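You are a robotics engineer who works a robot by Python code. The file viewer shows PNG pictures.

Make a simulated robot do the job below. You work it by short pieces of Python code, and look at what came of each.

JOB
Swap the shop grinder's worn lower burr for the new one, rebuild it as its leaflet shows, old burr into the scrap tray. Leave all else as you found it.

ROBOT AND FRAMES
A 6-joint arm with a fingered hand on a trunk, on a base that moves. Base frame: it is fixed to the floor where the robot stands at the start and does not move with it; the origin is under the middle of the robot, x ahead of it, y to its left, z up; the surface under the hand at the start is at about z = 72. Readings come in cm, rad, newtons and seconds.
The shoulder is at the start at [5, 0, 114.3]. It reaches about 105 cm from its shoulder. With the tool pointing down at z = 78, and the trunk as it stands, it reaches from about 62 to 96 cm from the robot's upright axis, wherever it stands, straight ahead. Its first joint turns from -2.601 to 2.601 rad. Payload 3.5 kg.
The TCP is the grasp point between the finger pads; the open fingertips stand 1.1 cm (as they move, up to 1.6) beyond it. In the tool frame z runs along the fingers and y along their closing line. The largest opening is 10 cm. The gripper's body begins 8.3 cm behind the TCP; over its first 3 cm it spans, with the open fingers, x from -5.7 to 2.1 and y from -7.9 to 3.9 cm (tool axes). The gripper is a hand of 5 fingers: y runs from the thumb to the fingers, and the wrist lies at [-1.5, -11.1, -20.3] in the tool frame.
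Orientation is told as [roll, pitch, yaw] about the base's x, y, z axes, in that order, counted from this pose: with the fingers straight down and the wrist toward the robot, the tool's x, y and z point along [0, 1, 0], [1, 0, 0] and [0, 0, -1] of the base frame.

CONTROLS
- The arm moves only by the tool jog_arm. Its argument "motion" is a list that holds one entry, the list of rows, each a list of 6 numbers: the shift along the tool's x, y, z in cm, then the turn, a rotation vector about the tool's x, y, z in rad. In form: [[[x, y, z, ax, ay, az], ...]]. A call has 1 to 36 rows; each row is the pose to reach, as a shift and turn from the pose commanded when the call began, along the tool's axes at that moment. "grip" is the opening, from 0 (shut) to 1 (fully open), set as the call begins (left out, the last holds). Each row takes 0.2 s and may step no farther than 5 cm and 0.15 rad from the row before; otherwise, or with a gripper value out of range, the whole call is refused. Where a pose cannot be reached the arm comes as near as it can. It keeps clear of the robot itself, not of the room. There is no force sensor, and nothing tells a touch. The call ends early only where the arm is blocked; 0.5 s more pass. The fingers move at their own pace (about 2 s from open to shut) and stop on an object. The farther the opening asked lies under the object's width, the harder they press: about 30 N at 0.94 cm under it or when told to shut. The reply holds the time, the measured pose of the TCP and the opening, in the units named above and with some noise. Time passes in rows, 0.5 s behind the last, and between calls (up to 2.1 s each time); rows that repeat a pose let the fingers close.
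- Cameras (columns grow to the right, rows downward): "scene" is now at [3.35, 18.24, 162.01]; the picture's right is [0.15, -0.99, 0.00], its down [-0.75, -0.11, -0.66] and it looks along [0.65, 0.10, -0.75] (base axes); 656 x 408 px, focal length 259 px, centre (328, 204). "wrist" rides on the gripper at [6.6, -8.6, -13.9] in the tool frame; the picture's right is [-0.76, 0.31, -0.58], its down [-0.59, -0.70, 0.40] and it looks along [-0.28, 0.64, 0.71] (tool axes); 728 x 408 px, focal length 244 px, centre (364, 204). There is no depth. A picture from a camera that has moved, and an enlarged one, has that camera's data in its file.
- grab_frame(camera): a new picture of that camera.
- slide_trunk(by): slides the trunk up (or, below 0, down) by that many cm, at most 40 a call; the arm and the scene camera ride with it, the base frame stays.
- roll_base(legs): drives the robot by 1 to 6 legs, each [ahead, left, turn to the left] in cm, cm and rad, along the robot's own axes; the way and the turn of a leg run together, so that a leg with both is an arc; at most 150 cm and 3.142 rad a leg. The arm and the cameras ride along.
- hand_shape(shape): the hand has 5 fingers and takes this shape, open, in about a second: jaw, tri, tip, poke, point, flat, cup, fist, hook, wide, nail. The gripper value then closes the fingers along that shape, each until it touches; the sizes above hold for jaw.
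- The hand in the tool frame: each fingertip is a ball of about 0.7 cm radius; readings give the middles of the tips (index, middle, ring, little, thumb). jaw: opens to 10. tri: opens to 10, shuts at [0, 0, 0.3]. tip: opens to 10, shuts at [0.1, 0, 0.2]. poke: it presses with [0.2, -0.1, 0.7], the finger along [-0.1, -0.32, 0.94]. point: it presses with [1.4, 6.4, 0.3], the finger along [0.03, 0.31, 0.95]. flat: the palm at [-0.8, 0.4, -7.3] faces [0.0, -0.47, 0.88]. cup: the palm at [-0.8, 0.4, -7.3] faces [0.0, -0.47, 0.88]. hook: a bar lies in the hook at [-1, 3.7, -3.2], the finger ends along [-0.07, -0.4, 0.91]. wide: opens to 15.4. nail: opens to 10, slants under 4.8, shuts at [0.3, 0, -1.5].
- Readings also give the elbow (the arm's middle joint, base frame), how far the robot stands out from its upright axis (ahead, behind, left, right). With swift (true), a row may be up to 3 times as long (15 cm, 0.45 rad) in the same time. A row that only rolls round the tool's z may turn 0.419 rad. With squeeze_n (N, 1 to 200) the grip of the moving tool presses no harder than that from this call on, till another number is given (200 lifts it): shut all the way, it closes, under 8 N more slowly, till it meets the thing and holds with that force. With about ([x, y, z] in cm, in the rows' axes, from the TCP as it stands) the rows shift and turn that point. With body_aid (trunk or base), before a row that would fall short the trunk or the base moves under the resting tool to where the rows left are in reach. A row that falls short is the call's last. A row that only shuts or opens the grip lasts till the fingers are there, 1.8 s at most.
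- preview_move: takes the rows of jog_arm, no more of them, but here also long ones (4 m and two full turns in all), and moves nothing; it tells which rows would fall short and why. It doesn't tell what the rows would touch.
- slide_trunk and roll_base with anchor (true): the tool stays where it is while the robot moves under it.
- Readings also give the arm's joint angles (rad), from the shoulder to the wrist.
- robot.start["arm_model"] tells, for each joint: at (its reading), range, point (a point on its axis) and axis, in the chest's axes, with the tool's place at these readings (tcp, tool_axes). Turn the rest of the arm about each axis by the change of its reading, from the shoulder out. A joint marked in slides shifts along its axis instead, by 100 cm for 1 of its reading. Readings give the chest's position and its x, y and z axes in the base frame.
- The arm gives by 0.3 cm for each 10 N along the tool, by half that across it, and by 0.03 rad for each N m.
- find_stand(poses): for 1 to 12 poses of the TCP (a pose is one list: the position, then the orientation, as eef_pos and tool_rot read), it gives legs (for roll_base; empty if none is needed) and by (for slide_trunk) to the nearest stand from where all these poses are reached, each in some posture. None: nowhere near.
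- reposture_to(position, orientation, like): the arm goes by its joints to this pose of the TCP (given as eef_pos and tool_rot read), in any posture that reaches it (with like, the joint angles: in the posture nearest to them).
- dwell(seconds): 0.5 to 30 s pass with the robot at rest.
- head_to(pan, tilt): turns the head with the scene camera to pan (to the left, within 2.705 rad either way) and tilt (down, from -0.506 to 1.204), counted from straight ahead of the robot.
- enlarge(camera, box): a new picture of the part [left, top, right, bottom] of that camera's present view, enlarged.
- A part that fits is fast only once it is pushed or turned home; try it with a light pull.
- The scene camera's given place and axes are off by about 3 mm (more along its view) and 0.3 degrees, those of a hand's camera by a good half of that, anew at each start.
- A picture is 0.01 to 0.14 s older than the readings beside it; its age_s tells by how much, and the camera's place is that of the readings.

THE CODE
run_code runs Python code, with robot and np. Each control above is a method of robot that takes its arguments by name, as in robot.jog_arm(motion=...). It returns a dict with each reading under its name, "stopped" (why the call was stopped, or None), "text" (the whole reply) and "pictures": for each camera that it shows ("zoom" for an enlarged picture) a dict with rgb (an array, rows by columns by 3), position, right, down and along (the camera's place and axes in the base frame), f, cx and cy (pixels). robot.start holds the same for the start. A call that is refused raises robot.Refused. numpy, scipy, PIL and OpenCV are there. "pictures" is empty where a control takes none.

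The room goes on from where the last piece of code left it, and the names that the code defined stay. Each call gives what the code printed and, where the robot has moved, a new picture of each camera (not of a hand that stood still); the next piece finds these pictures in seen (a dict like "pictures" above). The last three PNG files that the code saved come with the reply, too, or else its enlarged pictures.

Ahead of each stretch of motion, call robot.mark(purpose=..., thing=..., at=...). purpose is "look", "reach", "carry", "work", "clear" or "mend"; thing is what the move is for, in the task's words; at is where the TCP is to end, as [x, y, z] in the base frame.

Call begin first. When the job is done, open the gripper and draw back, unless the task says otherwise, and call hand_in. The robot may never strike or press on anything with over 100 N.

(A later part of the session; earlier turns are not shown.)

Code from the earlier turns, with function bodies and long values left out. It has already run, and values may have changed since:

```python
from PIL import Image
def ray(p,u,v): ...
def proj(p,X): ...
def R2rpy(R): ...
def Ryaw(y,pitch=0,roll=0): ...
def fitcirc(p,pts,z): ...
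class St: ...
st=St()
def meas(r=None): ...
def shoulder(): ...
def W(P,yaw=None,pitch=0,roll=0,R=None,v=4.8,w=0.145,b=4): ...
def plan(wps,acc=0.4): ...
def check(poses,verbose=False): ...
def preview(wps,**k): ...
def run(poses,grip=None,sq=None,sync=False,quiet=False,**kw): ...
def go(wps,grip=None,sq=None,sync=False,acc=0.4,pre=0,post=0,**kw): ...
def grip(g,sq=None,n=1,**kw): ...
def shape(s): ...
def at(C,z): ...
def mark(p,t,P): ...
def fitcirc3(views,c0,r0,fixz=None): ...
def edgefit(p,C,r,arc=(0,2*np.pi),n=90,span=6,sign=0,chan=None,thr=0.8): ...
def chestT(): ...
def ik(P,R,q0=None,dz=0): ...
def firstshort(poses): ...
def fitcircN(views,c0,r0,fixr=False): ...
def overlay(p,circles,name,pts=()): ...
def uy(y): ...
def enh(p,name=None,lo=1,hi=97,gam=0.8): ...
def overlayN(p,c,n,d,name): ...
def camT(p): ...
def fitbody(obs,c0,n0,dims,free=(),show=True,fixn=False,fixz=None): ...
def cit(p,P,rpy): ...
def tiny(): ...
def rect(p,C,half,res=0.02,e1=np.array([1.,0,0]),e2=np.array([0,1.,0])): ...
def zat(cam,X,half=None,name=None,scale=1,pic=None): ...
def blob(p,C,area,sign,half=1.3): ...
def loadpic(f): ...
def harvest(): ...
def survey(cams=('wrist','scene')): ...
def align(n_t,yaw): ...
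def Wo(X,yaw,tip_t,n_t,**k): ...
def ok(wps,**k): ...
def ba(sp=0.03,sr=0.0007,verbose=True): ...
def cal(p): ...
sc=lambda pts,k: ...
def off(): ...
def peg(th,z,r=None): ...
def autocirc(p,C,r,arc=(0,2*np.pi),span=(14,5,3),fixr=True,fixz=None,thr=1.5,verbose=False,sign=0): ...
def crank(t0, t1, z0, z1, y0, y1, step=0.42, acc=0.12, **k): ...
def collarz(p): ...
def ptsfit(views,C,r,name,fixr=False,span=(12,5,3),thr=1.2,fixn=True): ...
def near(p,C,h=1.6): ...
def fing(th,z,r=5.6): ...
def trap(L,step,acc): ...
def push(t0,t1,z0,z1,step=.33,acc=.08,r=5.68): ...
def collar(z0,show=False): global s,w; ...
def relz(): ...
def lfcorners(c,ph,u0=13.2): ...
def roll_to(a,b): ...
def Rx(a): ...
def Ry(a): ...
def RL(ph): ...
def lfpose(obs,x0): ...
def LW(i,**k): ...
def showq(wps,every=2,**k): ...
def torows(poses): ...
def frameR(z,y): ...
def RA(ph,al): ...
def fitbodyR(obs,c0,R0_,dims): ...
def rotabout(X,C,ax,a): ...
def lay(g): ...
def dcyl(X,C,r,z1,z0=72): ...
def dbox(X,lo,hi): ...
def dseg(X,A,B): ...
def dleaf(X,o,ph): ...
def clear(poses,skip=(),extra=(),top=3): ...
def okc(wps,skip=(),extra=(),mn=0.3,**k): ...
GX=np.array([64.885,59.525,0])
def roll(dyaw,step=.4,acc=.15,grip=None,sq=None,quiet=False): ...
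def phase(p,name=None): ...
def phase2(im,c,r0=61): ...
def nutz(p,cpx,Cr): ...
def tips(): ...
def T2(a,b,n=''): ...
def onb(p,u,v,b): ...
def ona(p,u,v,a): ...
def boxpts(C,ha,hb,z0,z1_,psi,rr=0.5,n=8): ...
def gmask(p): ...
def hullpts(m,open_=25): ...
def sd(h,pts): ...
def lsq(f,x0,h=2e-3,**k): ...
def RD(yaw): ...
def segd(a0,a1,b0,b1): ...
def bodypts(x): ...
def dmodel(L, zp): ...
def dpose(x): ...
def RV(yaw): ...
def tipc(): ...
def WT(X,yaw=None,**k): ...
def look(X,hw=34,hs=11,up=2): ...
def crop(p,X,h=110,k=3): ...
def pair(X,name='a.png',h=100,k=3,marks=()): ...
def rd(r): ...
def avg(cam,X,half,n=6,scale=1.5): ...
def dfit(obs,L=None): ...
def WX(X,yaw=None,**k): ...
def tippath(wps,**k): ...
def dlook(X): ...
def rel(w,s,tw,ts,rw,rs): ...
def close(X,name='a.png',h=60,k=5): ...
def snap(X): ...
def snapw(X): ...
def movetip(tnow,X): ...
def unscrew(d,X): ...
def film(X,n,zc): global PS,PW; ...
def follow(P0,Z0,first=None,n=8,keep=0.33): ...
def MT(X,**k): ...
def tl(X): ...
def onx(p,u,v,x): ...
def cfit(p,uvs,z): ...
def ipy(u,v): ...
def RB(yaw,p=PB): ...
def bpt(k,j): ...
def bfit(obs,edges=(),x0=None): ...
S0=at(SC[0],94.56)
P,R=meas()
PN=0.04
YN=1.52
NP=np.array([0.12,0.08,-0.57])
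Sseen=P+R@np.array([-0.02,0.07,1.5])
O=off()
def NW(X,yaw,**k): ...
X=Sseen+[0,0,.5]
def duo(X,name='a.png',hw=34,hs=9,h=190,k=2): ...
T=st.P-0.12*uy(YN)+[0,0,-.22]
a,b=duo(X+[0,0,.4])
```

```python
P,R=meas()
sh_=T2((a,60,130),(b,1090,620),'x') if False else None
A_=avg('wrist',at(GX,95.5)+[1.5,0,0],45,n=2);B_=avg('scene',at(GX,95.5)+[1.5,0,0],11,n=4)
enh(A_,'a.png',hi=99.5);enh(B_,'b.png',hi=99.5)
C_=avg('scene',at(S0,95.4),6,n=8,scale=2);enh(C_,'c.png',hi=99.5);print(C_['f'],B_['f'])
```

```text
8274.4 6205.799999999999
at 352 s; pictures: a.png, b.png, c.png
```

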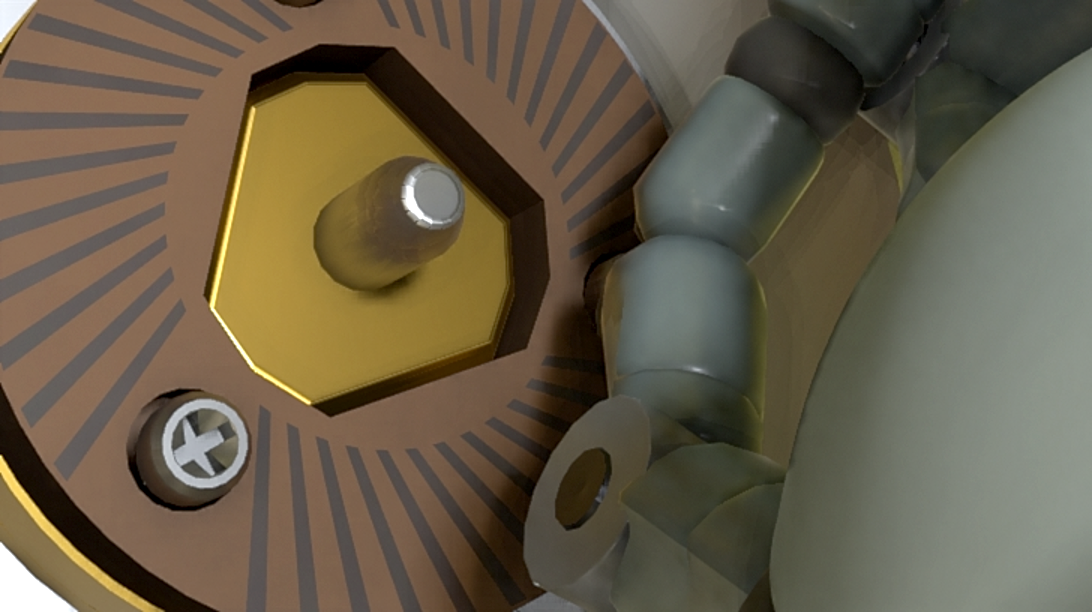

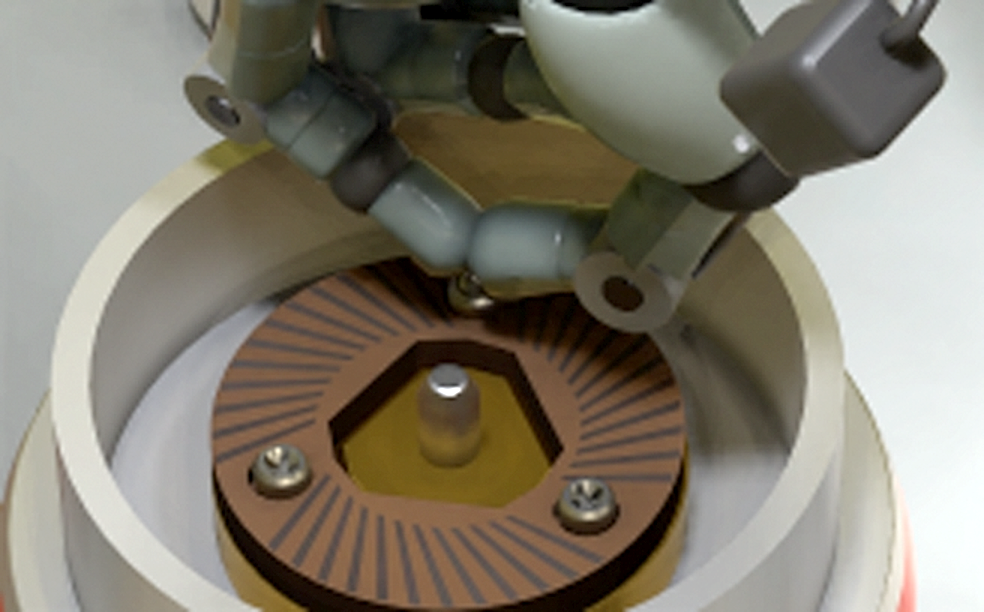

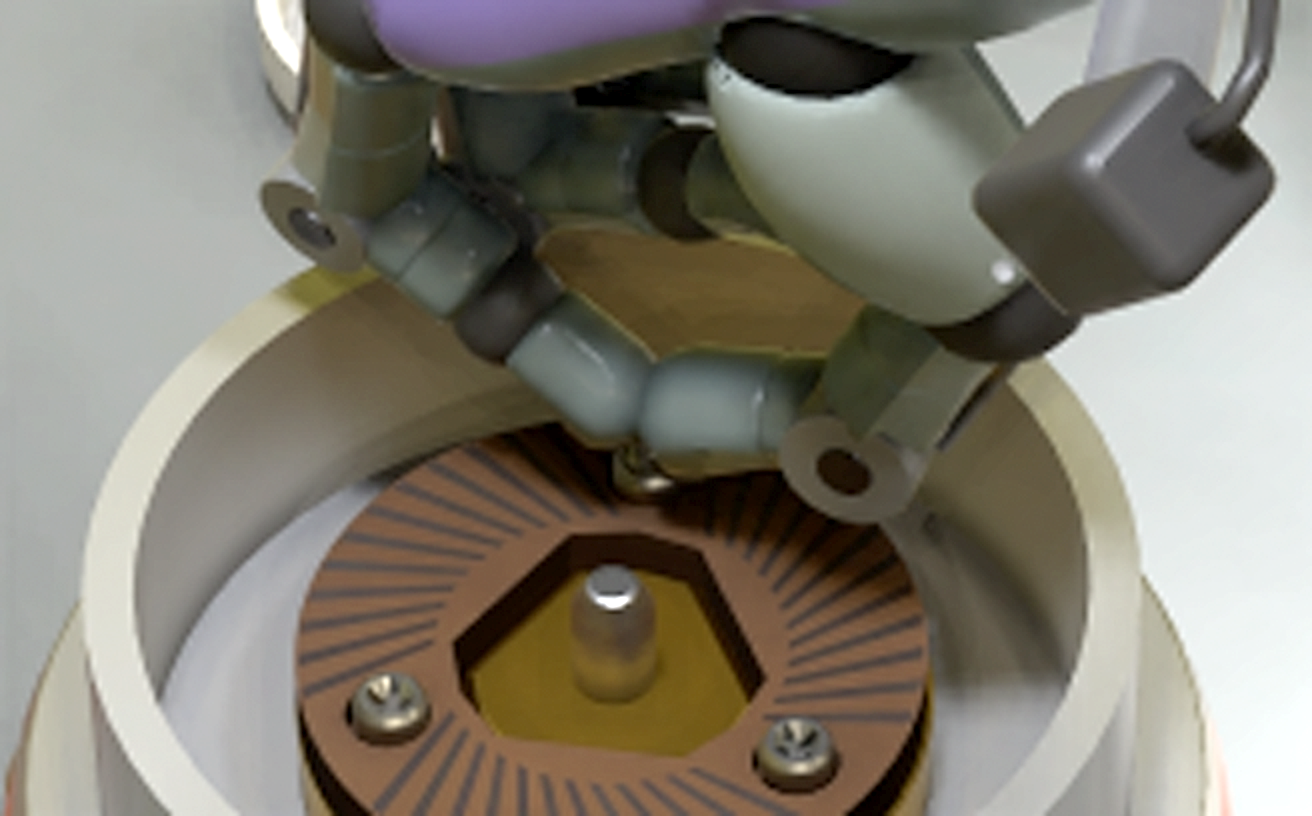

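```python
ref=T2((A_,433,195),(B_,447,379),'shaft')-np.array([64.9,59.5,95.78]);print('offset',ref)
h1=T2((A_,205,442),(B_,588,495),'h1')-ref;print(h1)
S0t=np.array([67.66,60.24,94.56]);Rn=Ryaw(YN)
for n,a_,b_ in (('thumb IP face',(583,488),(624,292)),('thumb tip',(690,305),(513,246)),('index tip',(706,203),(437,232)),('DIP',(795,78),(367,172))):
    X_=T2((A_,*a_),(B_,*b_),n)-ref;print('     rel screw (x,y,down)',np.round(Rn.T@(X_-S0t),2))
ft=np.array(st.last['fingertips']);print([np.round(Rn.T@(P+R@f-S0t),2) for f in ft[[0,4]]]);tiny()
```

```text
shaft [64.94 59.55 95.7 ] ab [78.48 40.06 95.7 ] [0.04 0.04]
offset [ 0.044  0.053 -0.08 ]
h1 [64.3  56.87 94.87] ab [77.15 37.65 94.87] [0.05 0.05]
[64.255 56.818 94.951]
thumb IP face [66.77 57.36 96.88] ab [79.66 37.45 96.88] [0.05 0.05]
     rel screw (x,y,down) [ 0.78 -2.98 -2.4 ]
thumb tip [67.34 59.52 96.49] ab [80.78 39.39 96.49] [0.09 0.09]
     rel screw (x,y,down) [ 0.32 -0.79 -2.01]
index tip [67.37 60.84 96.15] ab [81.16 40.65 96.15] [0.05 0.05]
     rel screw (x,y,down) [ 0.36  0.53 -1.67]
DIP [67.37 62.04 97.05] ab [81.49 41.8  97.05] [0.07 0.07]
     rel screw (x,y,down) [ 0.42  1.73 -2.56]
[array([ 0.51,  0.38, -1.47]), array([ 0.27, -0.94, -1.47])]
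at 352 s; pictures: t.png
```

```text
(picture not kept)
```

```python
PN=0.0;Rn=Ryaw(YN)
O=np.array([-.08,.05,0])
T=at(S0t-0.37*Rn[:,0]-0.15*Rn[:,1],93.55)-O;print(T)
mark('mend','burr screw',T)
run([(st.P+[0,0,.1],st.R),(at(T,94.7),Rn),(at(T,94.6),Rn),(at(T,94.2),Rn),(at(T,93.85),Rn),(T,Rn),(T,Rn)],grip=0.19);tips()
P,R=meas();ft=np.array(st.last['fingertips']);print([np.round(Rn.T@(P+R@f-S0t),2) for f in ft[[0,4]]])
a,b=duo(X)
```

```text
[68.102 60.021 93.55 ]
t 354.2 n 7 stop None pos [68.   60.13 93.86] rpy [0.0, -0.001, 1.515] gap 1.94 err [-0.102  0.109  0.31 ] [ 0.001 -0.    -0.005]
   tips [0.35, 1.77, -1.46] [-0.79, -1.14, -3.18] [0.23, -1.72, -1.48] gap 1.94
[array([-0.  ,  1.68, -0.76]), array([-0.11, -1.81, -0.78])]
at 354 s; pictures: scene, wrist, a.png
```

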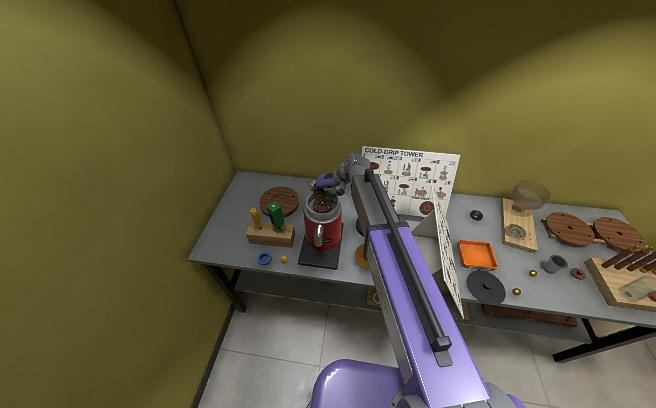

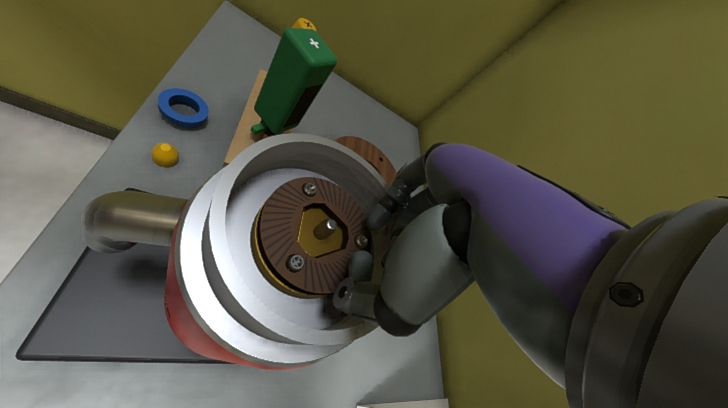

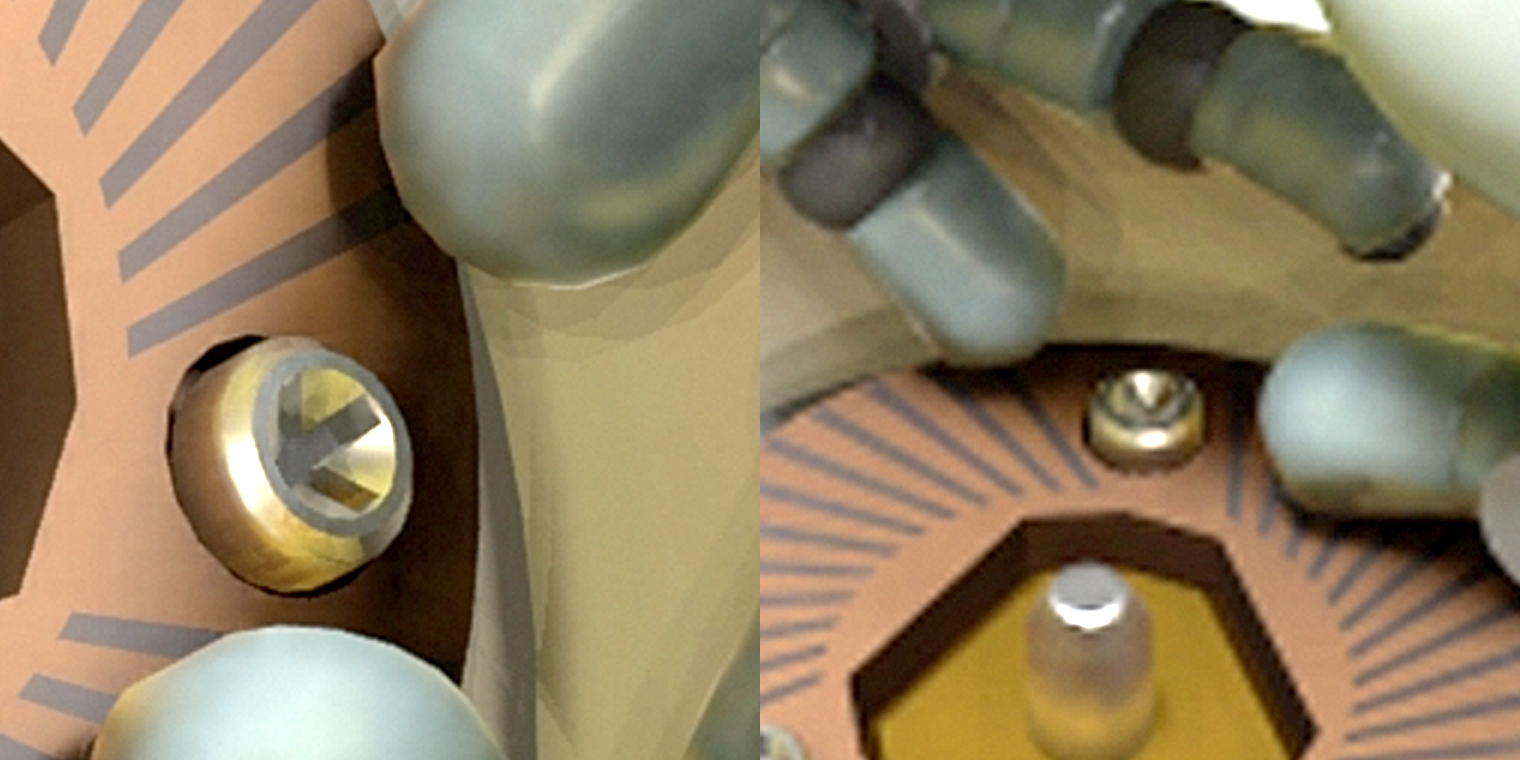

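```python
mark('carry','burr screw',st.P+[0,0,1.4])
grip(0,5,n=1);tips()
P,R=meas();ft=np.array(st.last['fingertips']);print([np.round(Rn.T@(P+R@f-S0t),2) for f in ft[[0,4]]])
a,b=duo(X,'b.png')
run([(st.P+[0,0,.7],st.R),(st.P+[0,0,1.4],st.R),(st.P+[0,0,1.4],st.R)]);tips()
a,b=duo(X+[0,0,.4])
```

```text
t 355.3 n 1 stop None pos [68.05 60.07 93.74] rpy [-0.002, 0.002, 1.514] gap 0.5 err [-0.052  0.049  0.19 ] [-0.002 -0.002 -0.006]
   tips [0.35, 0.87, -1.56] [-0.79, -1.14, -3.18] [0.22, -0.9, -1.51] gap 0.5
[array([-0.05,  0.73, -0.74]), array([-0.17, -1.05, -0.69])]
t 356.5 n 3 stop None pos [67.97 59.98 94.82] rpy [-0.003, 0.003, 1.514] gap 0.0 err [-0.132 -0.041 -0.13 ] [-0.003 -0.003 -0.006]
   tips [0.53, 0.53, -1.71] [-0.84, -1.61, -4.39] [0.32, -0.69, -1.75] gap 0.0
at 356 s; pictures: scene, wrist, b.png, a.png
```

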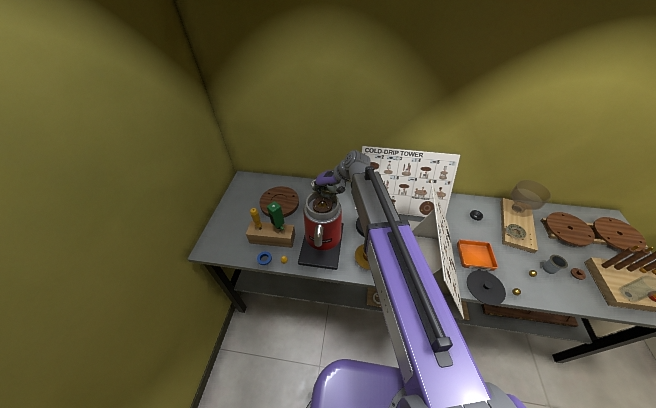

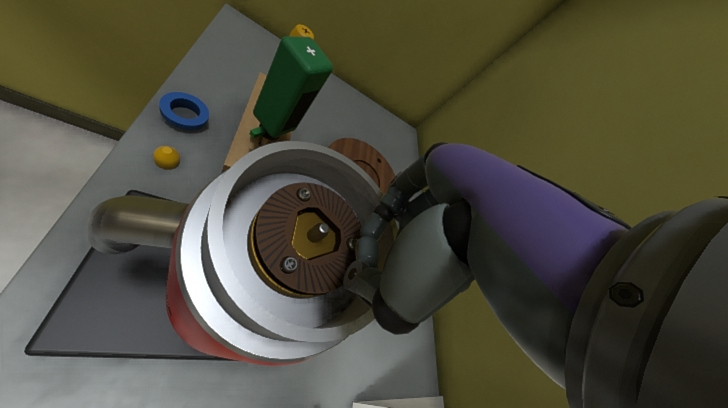

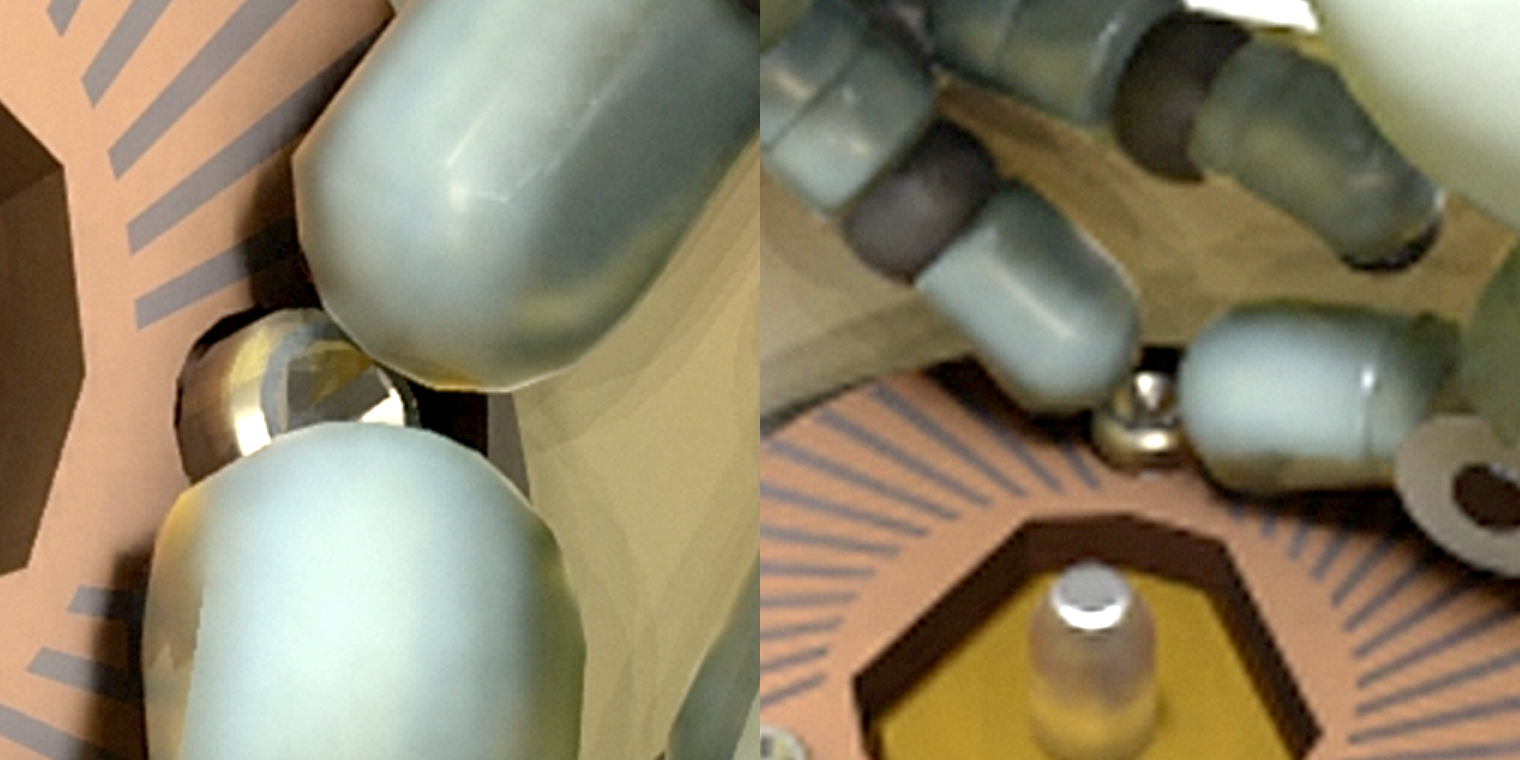

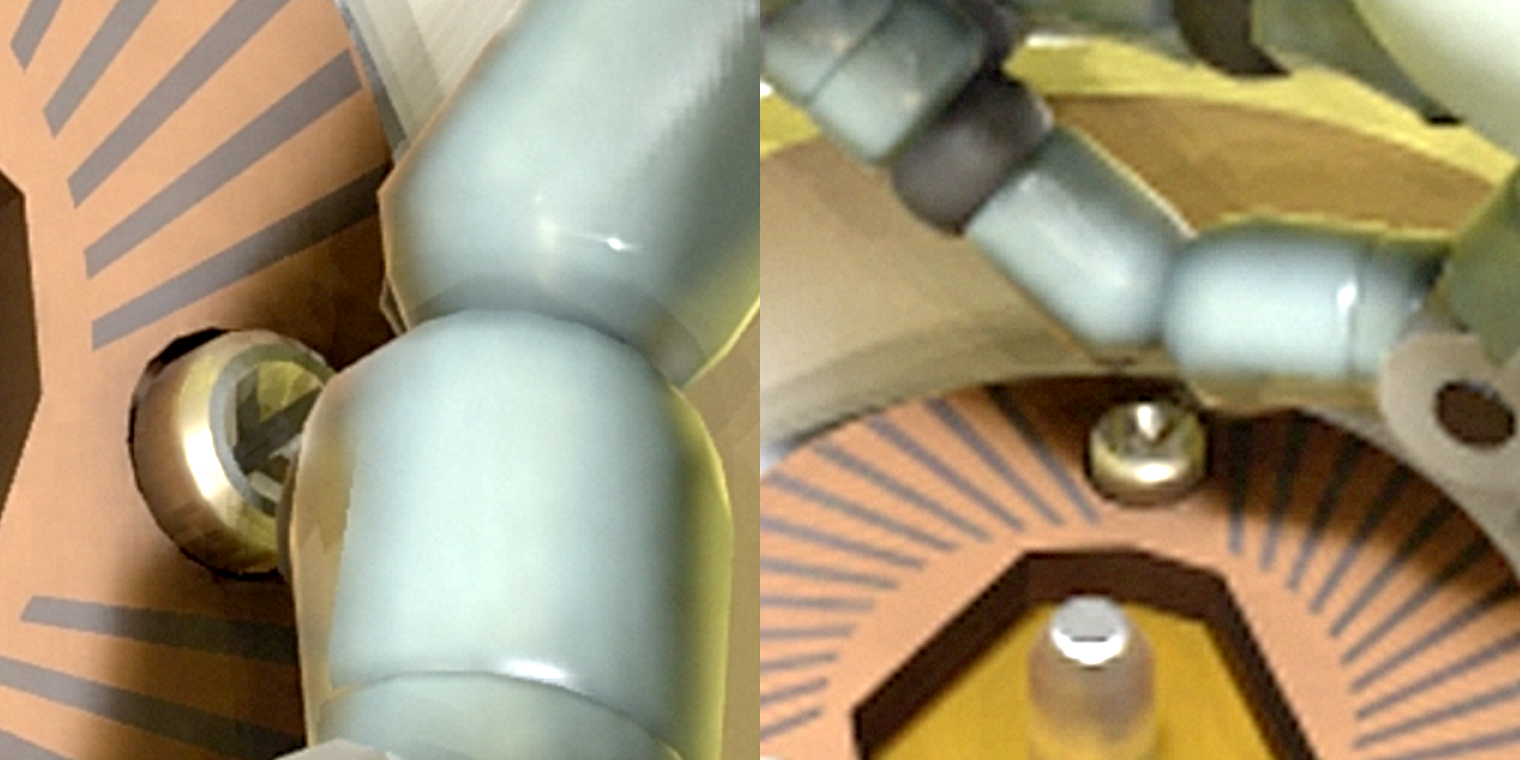

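```python
S1t=np.array([64.22,56.81,94.56]);Y1=1.31
mark('mend','burr screw',at(S1t,95.5))
go(W(at((st.P+S1t)/2,98.2),yaw=1.42,v=2),sq=5)
shape('tip')
O=np.array([-.12,.03,0])
go([W(at(S1t,97.8)-O,yaw=Y1,v=1,b=.5),W(at(S1t,96.5)-O,yaw=Y1,v=.35)],grip=0.125,post=4);tips()
P,R=meas();ft=np.array(st.last['fingertips']);print([np.round(R.T@(P+R@f-S1t),2) for f in ft[[0,4]]])
X=S1t+[0,0,.8];a,b=duo(X,hw=45,h=220,k=1.7 if False else 2)
```

```text
t 357.8 n 4 stop None pos [65.98 58.56 98.07] rpy [-0.001, 0.006, 1.42] gap 0.0 err [-0.181  0.144 -0.13 ] [-0.006 -0.     0.   ]
t 358.7 tip 9.79 [[0.03, 5.5, 0.09], [-0.88, -1.17, -3.34], [-2.25, -1.71, -4.2], [-3.21, -1.66, -5.27], [0.1, -5.3, 0.26]] [65.98, 58.55, 98.06]
t 361.2 n 11 stop None pos [64.04 56.61 97.09] rpy [0.0, 0.018, 1.307] gap 2.0 err [-0.3  -0.17  0.59] [-0.017  0.005 -0.003]
   tips [0.16, 1.39, 0.25] [-0.88, -1.17, -3.34] [-0.16, -2.68, 0.38] gap 2.0
[array([ 0.28,  1.1 , -2.28]), array([-0.04, -2.97, -2.15])]
at 362 s; pictures: scene, wrist, a.png
```

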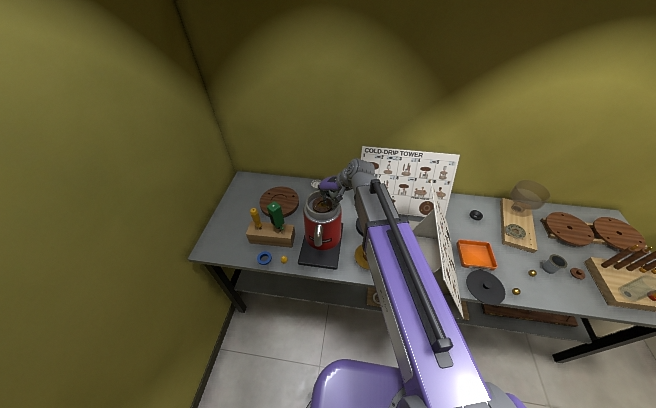

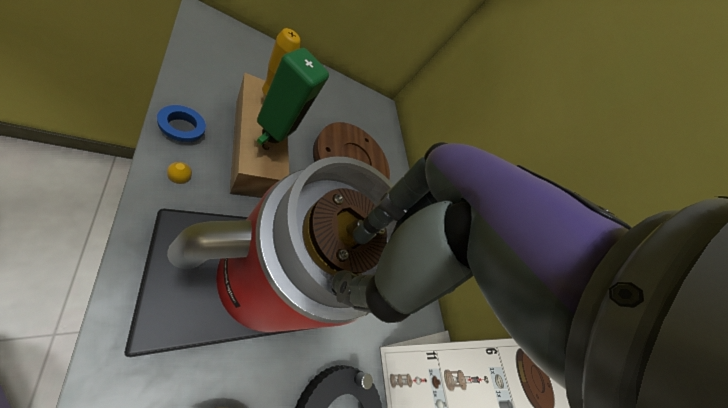

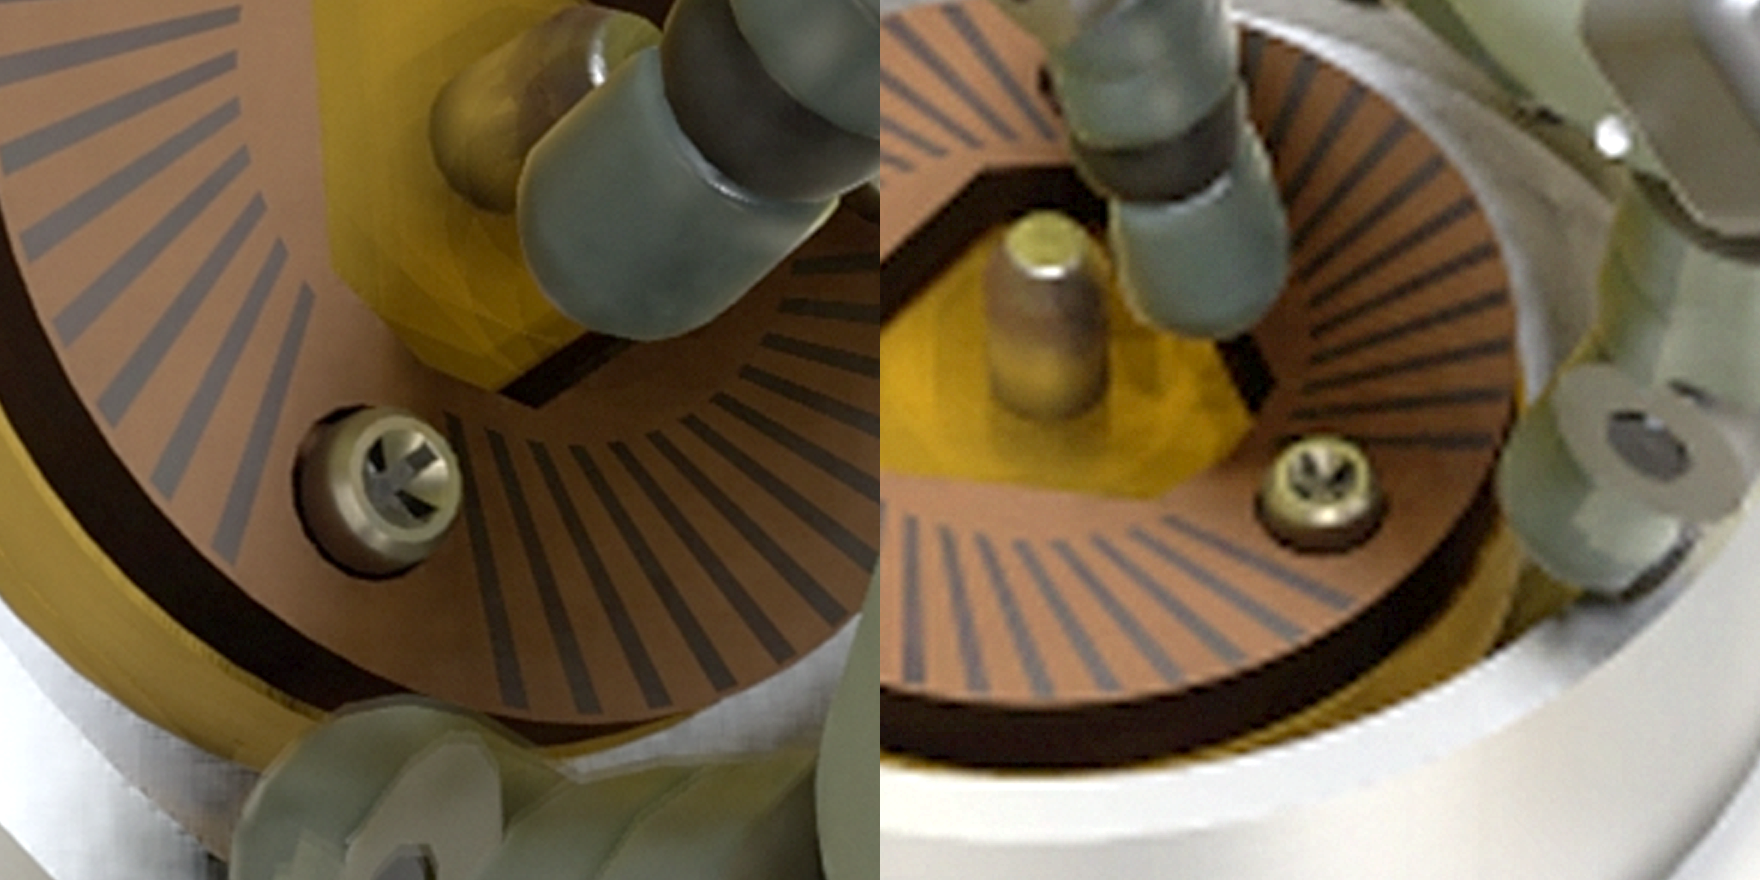

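```python
P0=st.P.copy()
run([(P0+[0,0,.6],st.R),(P0+[0,0,.9],st.R),(P0+[0,0,.9],st.R),(P0+[0,0,.9],st.R),(P0+[0,0,.5],st.R),(P0+[0,0,0],st.R),(P0+[0,0,-.3],st.R),(P0+[0,0,-.3],st.R)],sq=12);tips()
P,R=meas();ft=np.array(st.last['fingertips']);print([np.round(R.T@(P+R@f-S1t),2) for f in ft[[0,4]]])
X=S1t+[0,0,.8];a,b=duo(X,hw=45,h=190,k=2)
```

```text
t 363.4 n 8 stop None pos [64.21 56.9  96.19] rpy [0.0, 0.001, 1.309] gap 2.04 err [-0.13  0.12 -0.01] [-0.001  0.    -0.001]
   tips [0.16, 1.39, 0.25] [-0.92, -1.16, -3.18] [-0.02, -1.4, 0.29] gap 2.04
[array([ 0.19,  1.47, -1.38]), array([ 0.01, -1.32, -1.34])]
at 365 s; pictures: scene, wrist, a.png
```

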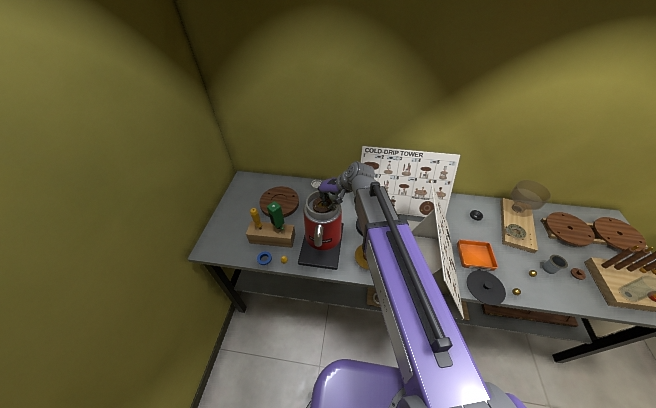

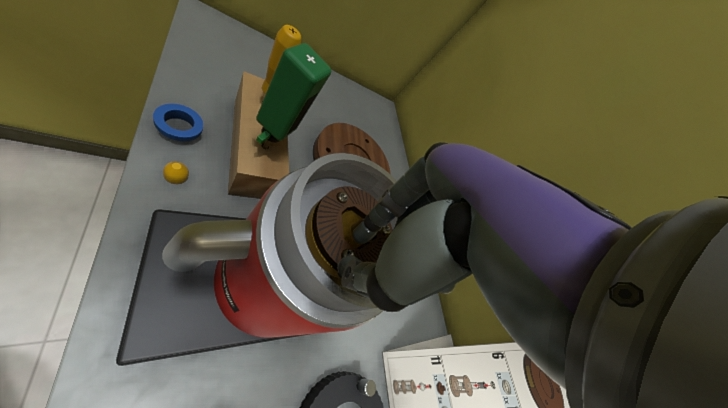

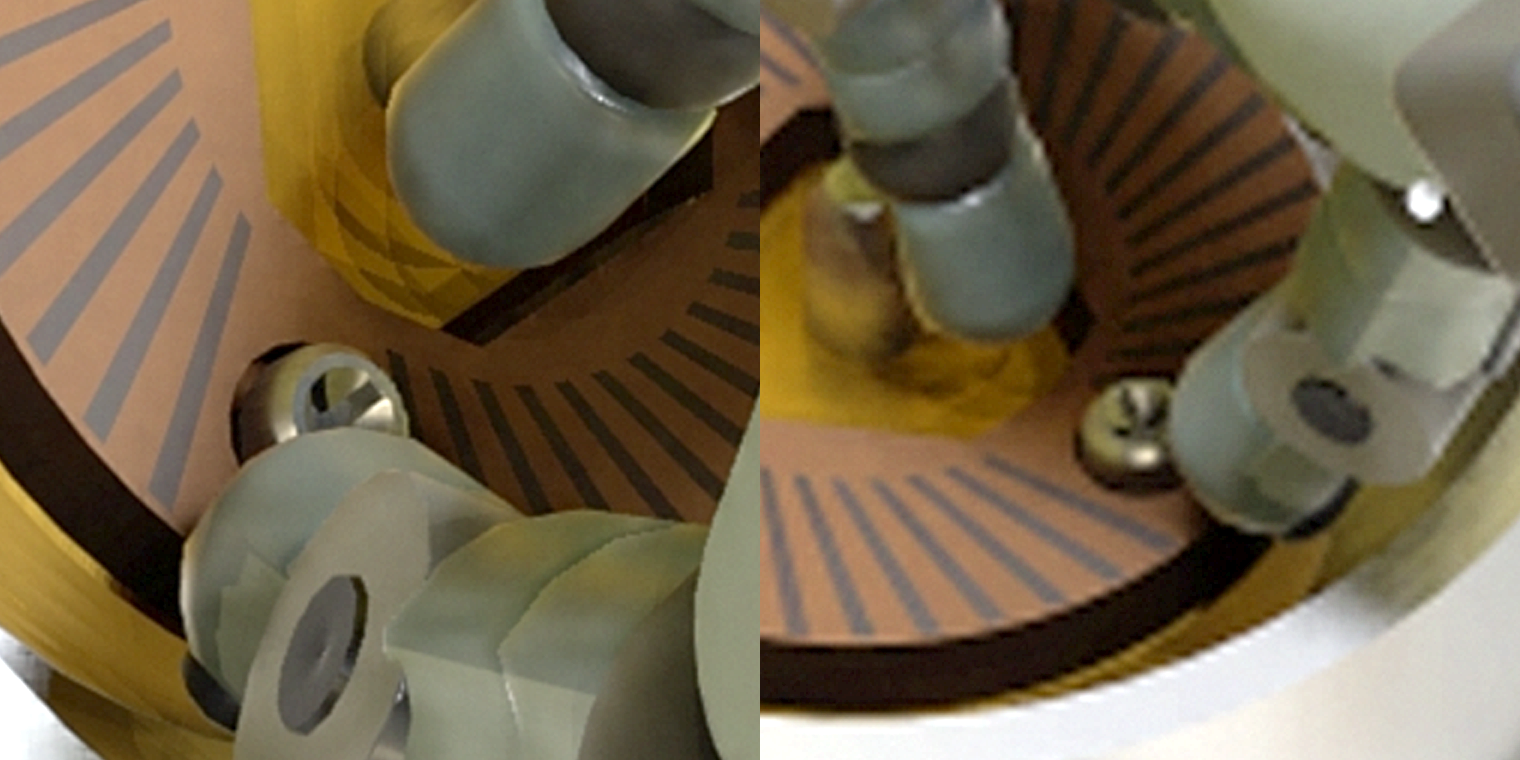

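```python
h_=T2((a,348,400),(b,1143,404),'head');Rn=Ryaw(Y1)
for n,u_,v_ in (('index',(498,160),(993,262)),('thumb',(325,570),(1268,440))):
    print('   rel surface',np.round(Rn.T@(T2((a,*u_),(b,*v_),n)-h_+[0,0,.4]),2))
tiny()
```

```text
head [64.17 56.76 95.14] ab [76.99 37.57 95.14] [0.02 0.02]
index [64.77 58.31 95.44] ab [77.98 38.9  95.44] [0.03 0.03]
   rel surface [-0.18  1.65 -0.69]
thumb [63.9  55.61 95.6 ] ab [76.42 36.53 95.6 ] [0.02 0.02]
   rel surface [-0.03 -1.18 -0.86]
at 365 s; pictures: t.png
```

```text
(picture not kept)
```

```python
def toolpose():
    p=robot.grab_frame(camera='wrist')['pictures']['wrist'];A=np.array([p['right'],p['down'],p['along']]).T
    At=np.array([[-0.76,0.31,-0.58],[-0.59,-0.70,0.40],[-0.28,0.64,0.71]]).T;U,_,Vt=np.linalg.svd(A@At.T);Rr=U@Vt
    return np.array(p['position'])-Rr@[6.6,-8.6,-13.9],Rr
Pp,Rp=toolpose();print(Pp,R2rpy(Rp),meas()[0])
P,R=meas()
for f in ft[[0,4]]:
    Xr=P+R@f+(h_-at(S1t,94.96));print(proj(a,Xr),proj(b,Xr))
for n,u_,v_ in (('index',(509,147),(992,260)),('thumb',(321,568),(1267,442))):
    print('   rel surface',np.round(Rn.T@(T2((a,*u_),(b,*v_),n)-h_+[0,0,.4]),2))
    for p,uv in ((a,u_),(b,v_)):
        o,d=ray(p,*uv);n_=Rn[:,0]
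        print('      at x=0.1',np.round(Rn.T@(o+d*((h_+0.1*n_-o)@n_)/(d@n_)-h_+[0,0,.4]),2))
tiny()
```

```text
[64.25  56.807 96.125] [-0.002  0.002  1.306] [64.21 56.9  96.19]
[512.397 107.521] [981.045 246.653]
[358.808 570.526] [1277.136  409.149]
index [64.7  58.29 95.59] ab [77.91 38.91 95.59] [0. 0.]
   rel surface [-0.12  1.62 -0.85]
      at x=0.1 [ 0.1   1.29 -1.33]
      at x=0.1 [ 0.1   1.44 -1.17]
thumb [63.86 55.6  95.62] ab [76.38 36.54 95.62] [0.02 0.02]
   rel surface [ 0.   -1.2  -0.88]
      at x=0.1 [ 0.1  -1.29 -1.1 ]
      at x=0.1 [ 0.1  -1.29 -1.02]
at 367 s; pictures: t.png
```

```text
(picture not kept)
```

```python
def relt(S):
    P,R=meas();ft=np.array(st.last['fingertips']);print('   tips rel',[np.round(Ryaw(R2rpy(R)[2]).T@(P+R@f-S),2) for f in ft[[0,4]]])
T=st.P-0.05*Rn[:,0]-0.08*Rn[:,1]+[0,0,-0.62];mark('reach','burr screw',T)
run([((T+st.P)/2,st.R),(T,st.R),(T,st.R)]);relt(S1t)
grip(0,5,n=1);relt(S1t)
run([(T+[0,0,-.25],st.R),(T+[0,0,-.5],st.R),(T+[0,0,-.5],st.R)]);relt(S1t)
a,b=duo(X,hw=45,h=190,k=2)
```

```text
t 367.5 n 3 stop None pos [64.27 56.69 95.41] rpy [0.0, 0.001, 1.309] gap 2.04 err [-0.098  0.    -0.17 ] [-0.001  0.    -0.001]
   tips rel [array([ 0.08,  1.29, -0.6 ]), array([-0.1 , -1.5 , -0.56])]
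t 370.8 n 1 stop None pos [64.28 56.69 95.43] rpy [0.0, 0.001, 1.309] gap 1.6 err [-0.088  0.    -0.15 ] [-0.001  0.    -0.001]
   tips rel [array([-0.06,  1.45, -0.58]), array([-0.12, -1.47, -0.65])]
t 372.1 n 3 stop None pos [64.26 56.77 95.26] rpy [-0.002, 0.001, 1.309] gap 1.21 err [-0.108  0.08   0.18 ] [-0.001 -0.002 -0.001]
   tips rel [array([ 0.04,  1.35, -0.38]), array([-0.07, -1.14, -0.56])]
at 372 s; pictures: scene, wrist, a.png
```

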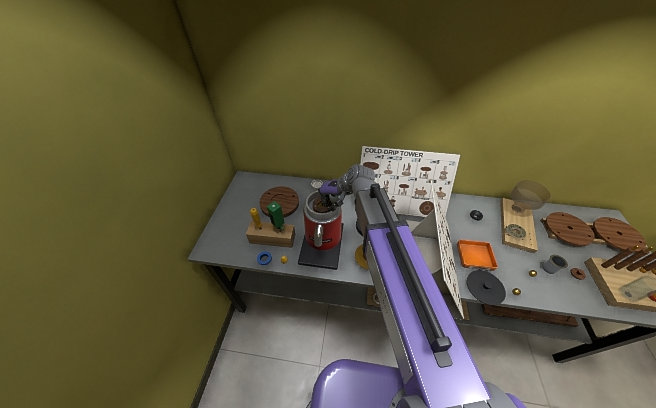

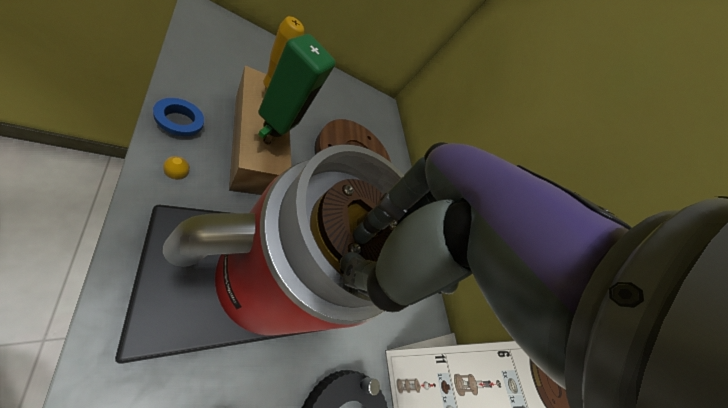

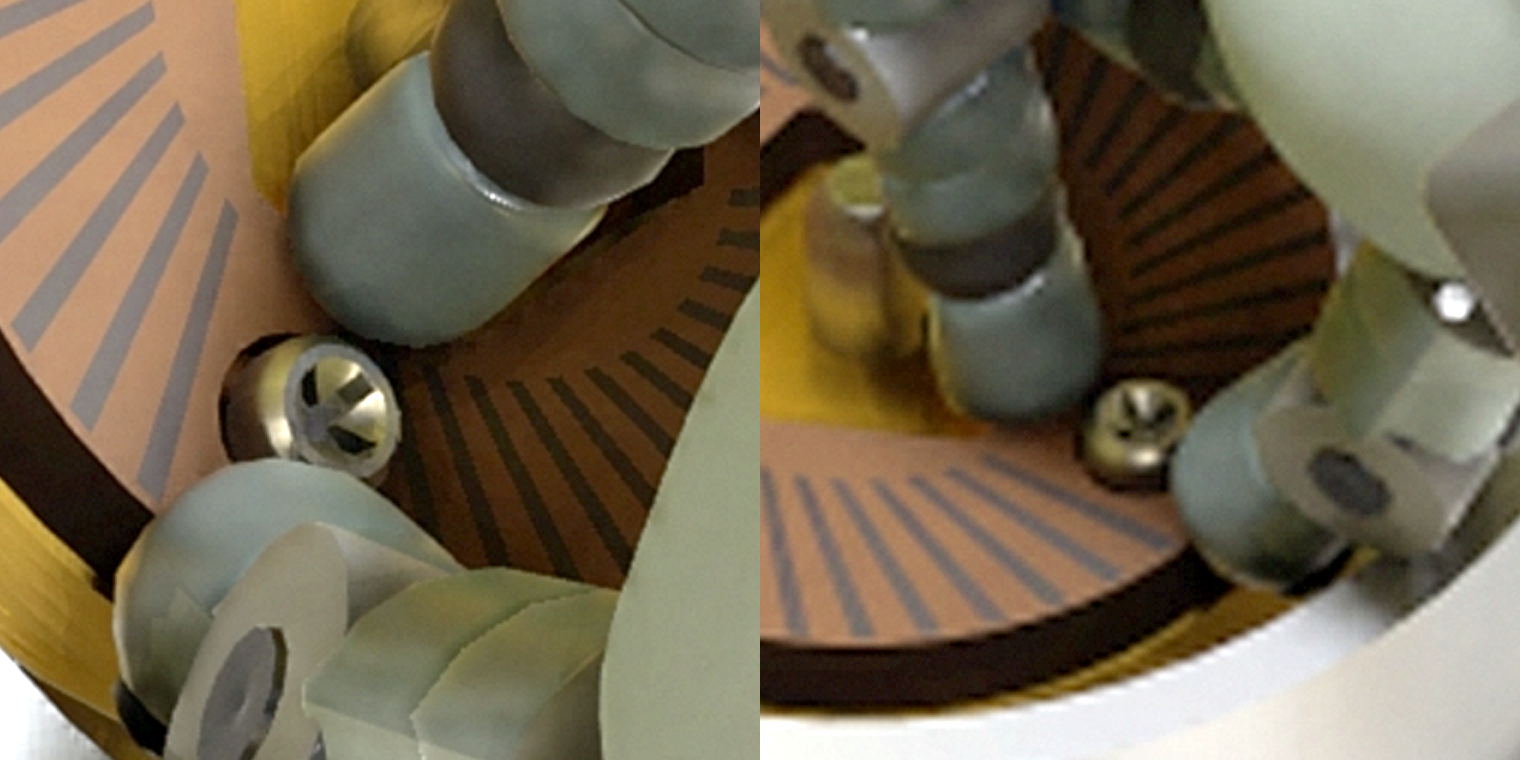

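```python
run([(T+[0,0,-.2],st.R),(T+[0,0,.0],st.R)]+[(T+[0,0,.05],st.R)]*4,sq=8);relt(S1t)
a,b=duo(X,hw=45,h=190,k=2)
```

```text
t 373.8 n 6 stop None pos [64.27 56.71 95.58] rpy [0.0, 0.002, 1.309] gap 0.0 err [-0.098  0.02  -0.05 ] [-0.002  0.001 -0.001]
   tips rel [array([ 0.23,  0.36, -0.93]), array([-0.01, -0.78, -0.7 ])]
at 374 s; pictures: scene, wrist, a.png
```

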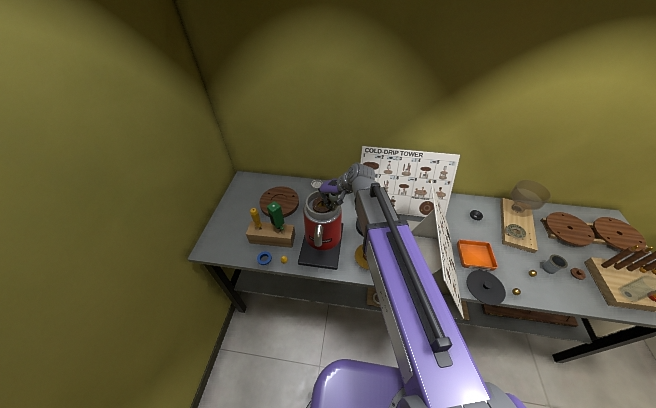

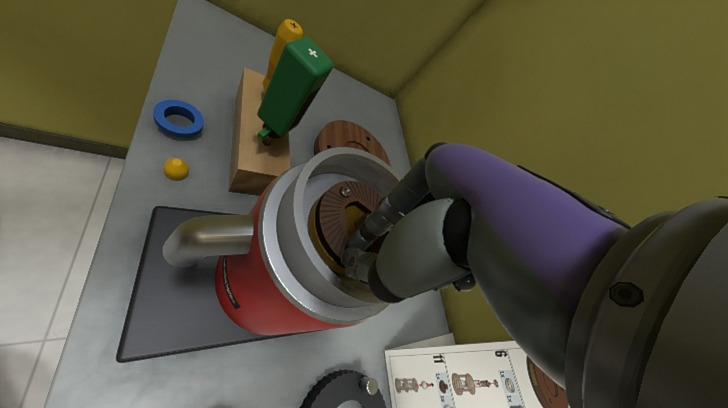

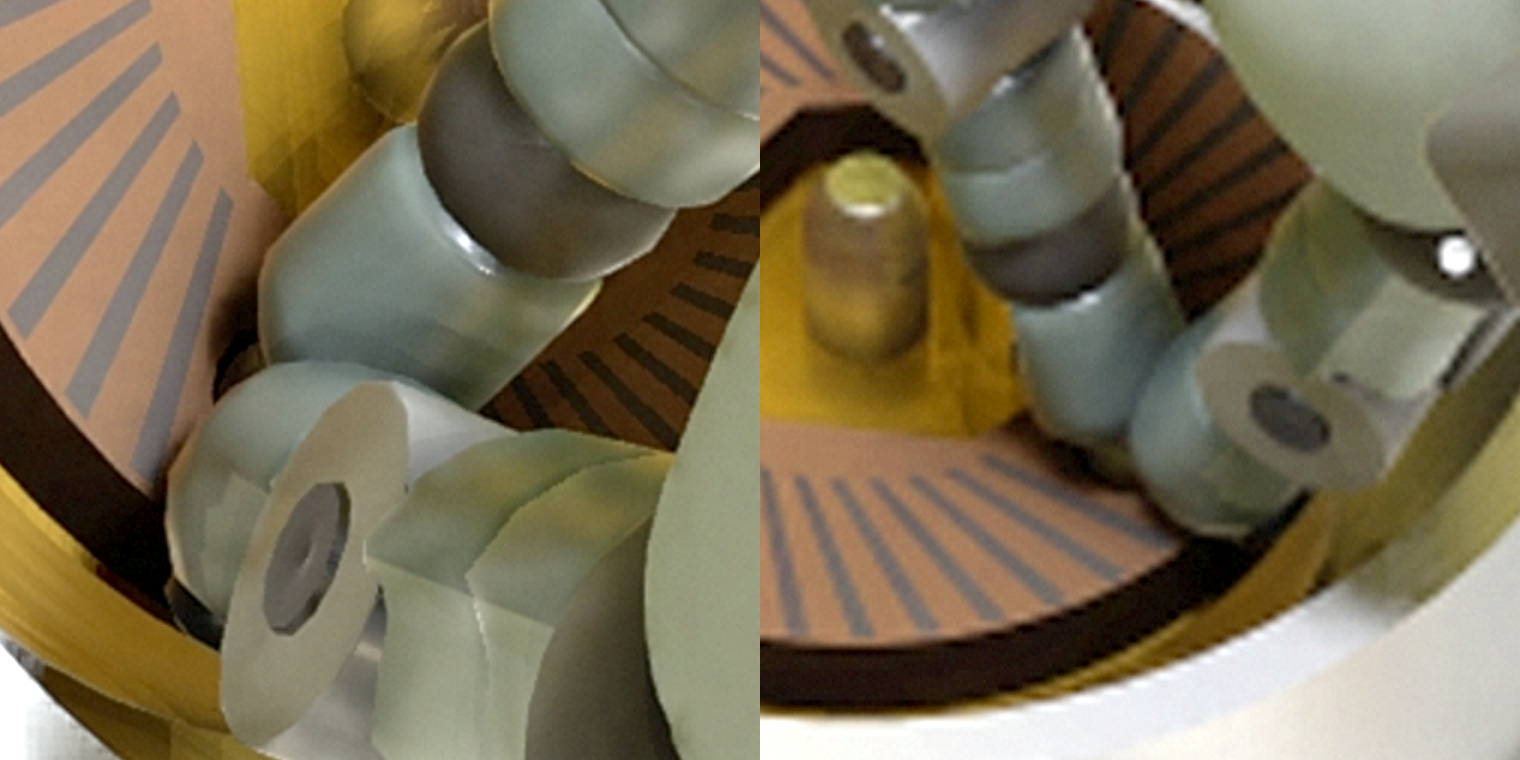

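```python
run([(T+[0,0,.3],st.R)]*5,grip=0.06,sq=12);relt(S1t)
a,b=duo(X,hw=45,h=190,k=2)
```

```text
t 375.1 n 5 stop None pos [64.17 56.74 95.77] rpy [0.0, 0.001, 1.309] gap 0.61 err [-0.198  0.05  -0.11 ] [-0.001  0.    -0.001]
   tips rel [array([ 0.24,  0.92, -0.97]), array([-0.02, -1.19, -0.83])]
at 375 s; pictures: scene, wrist, a.png
```

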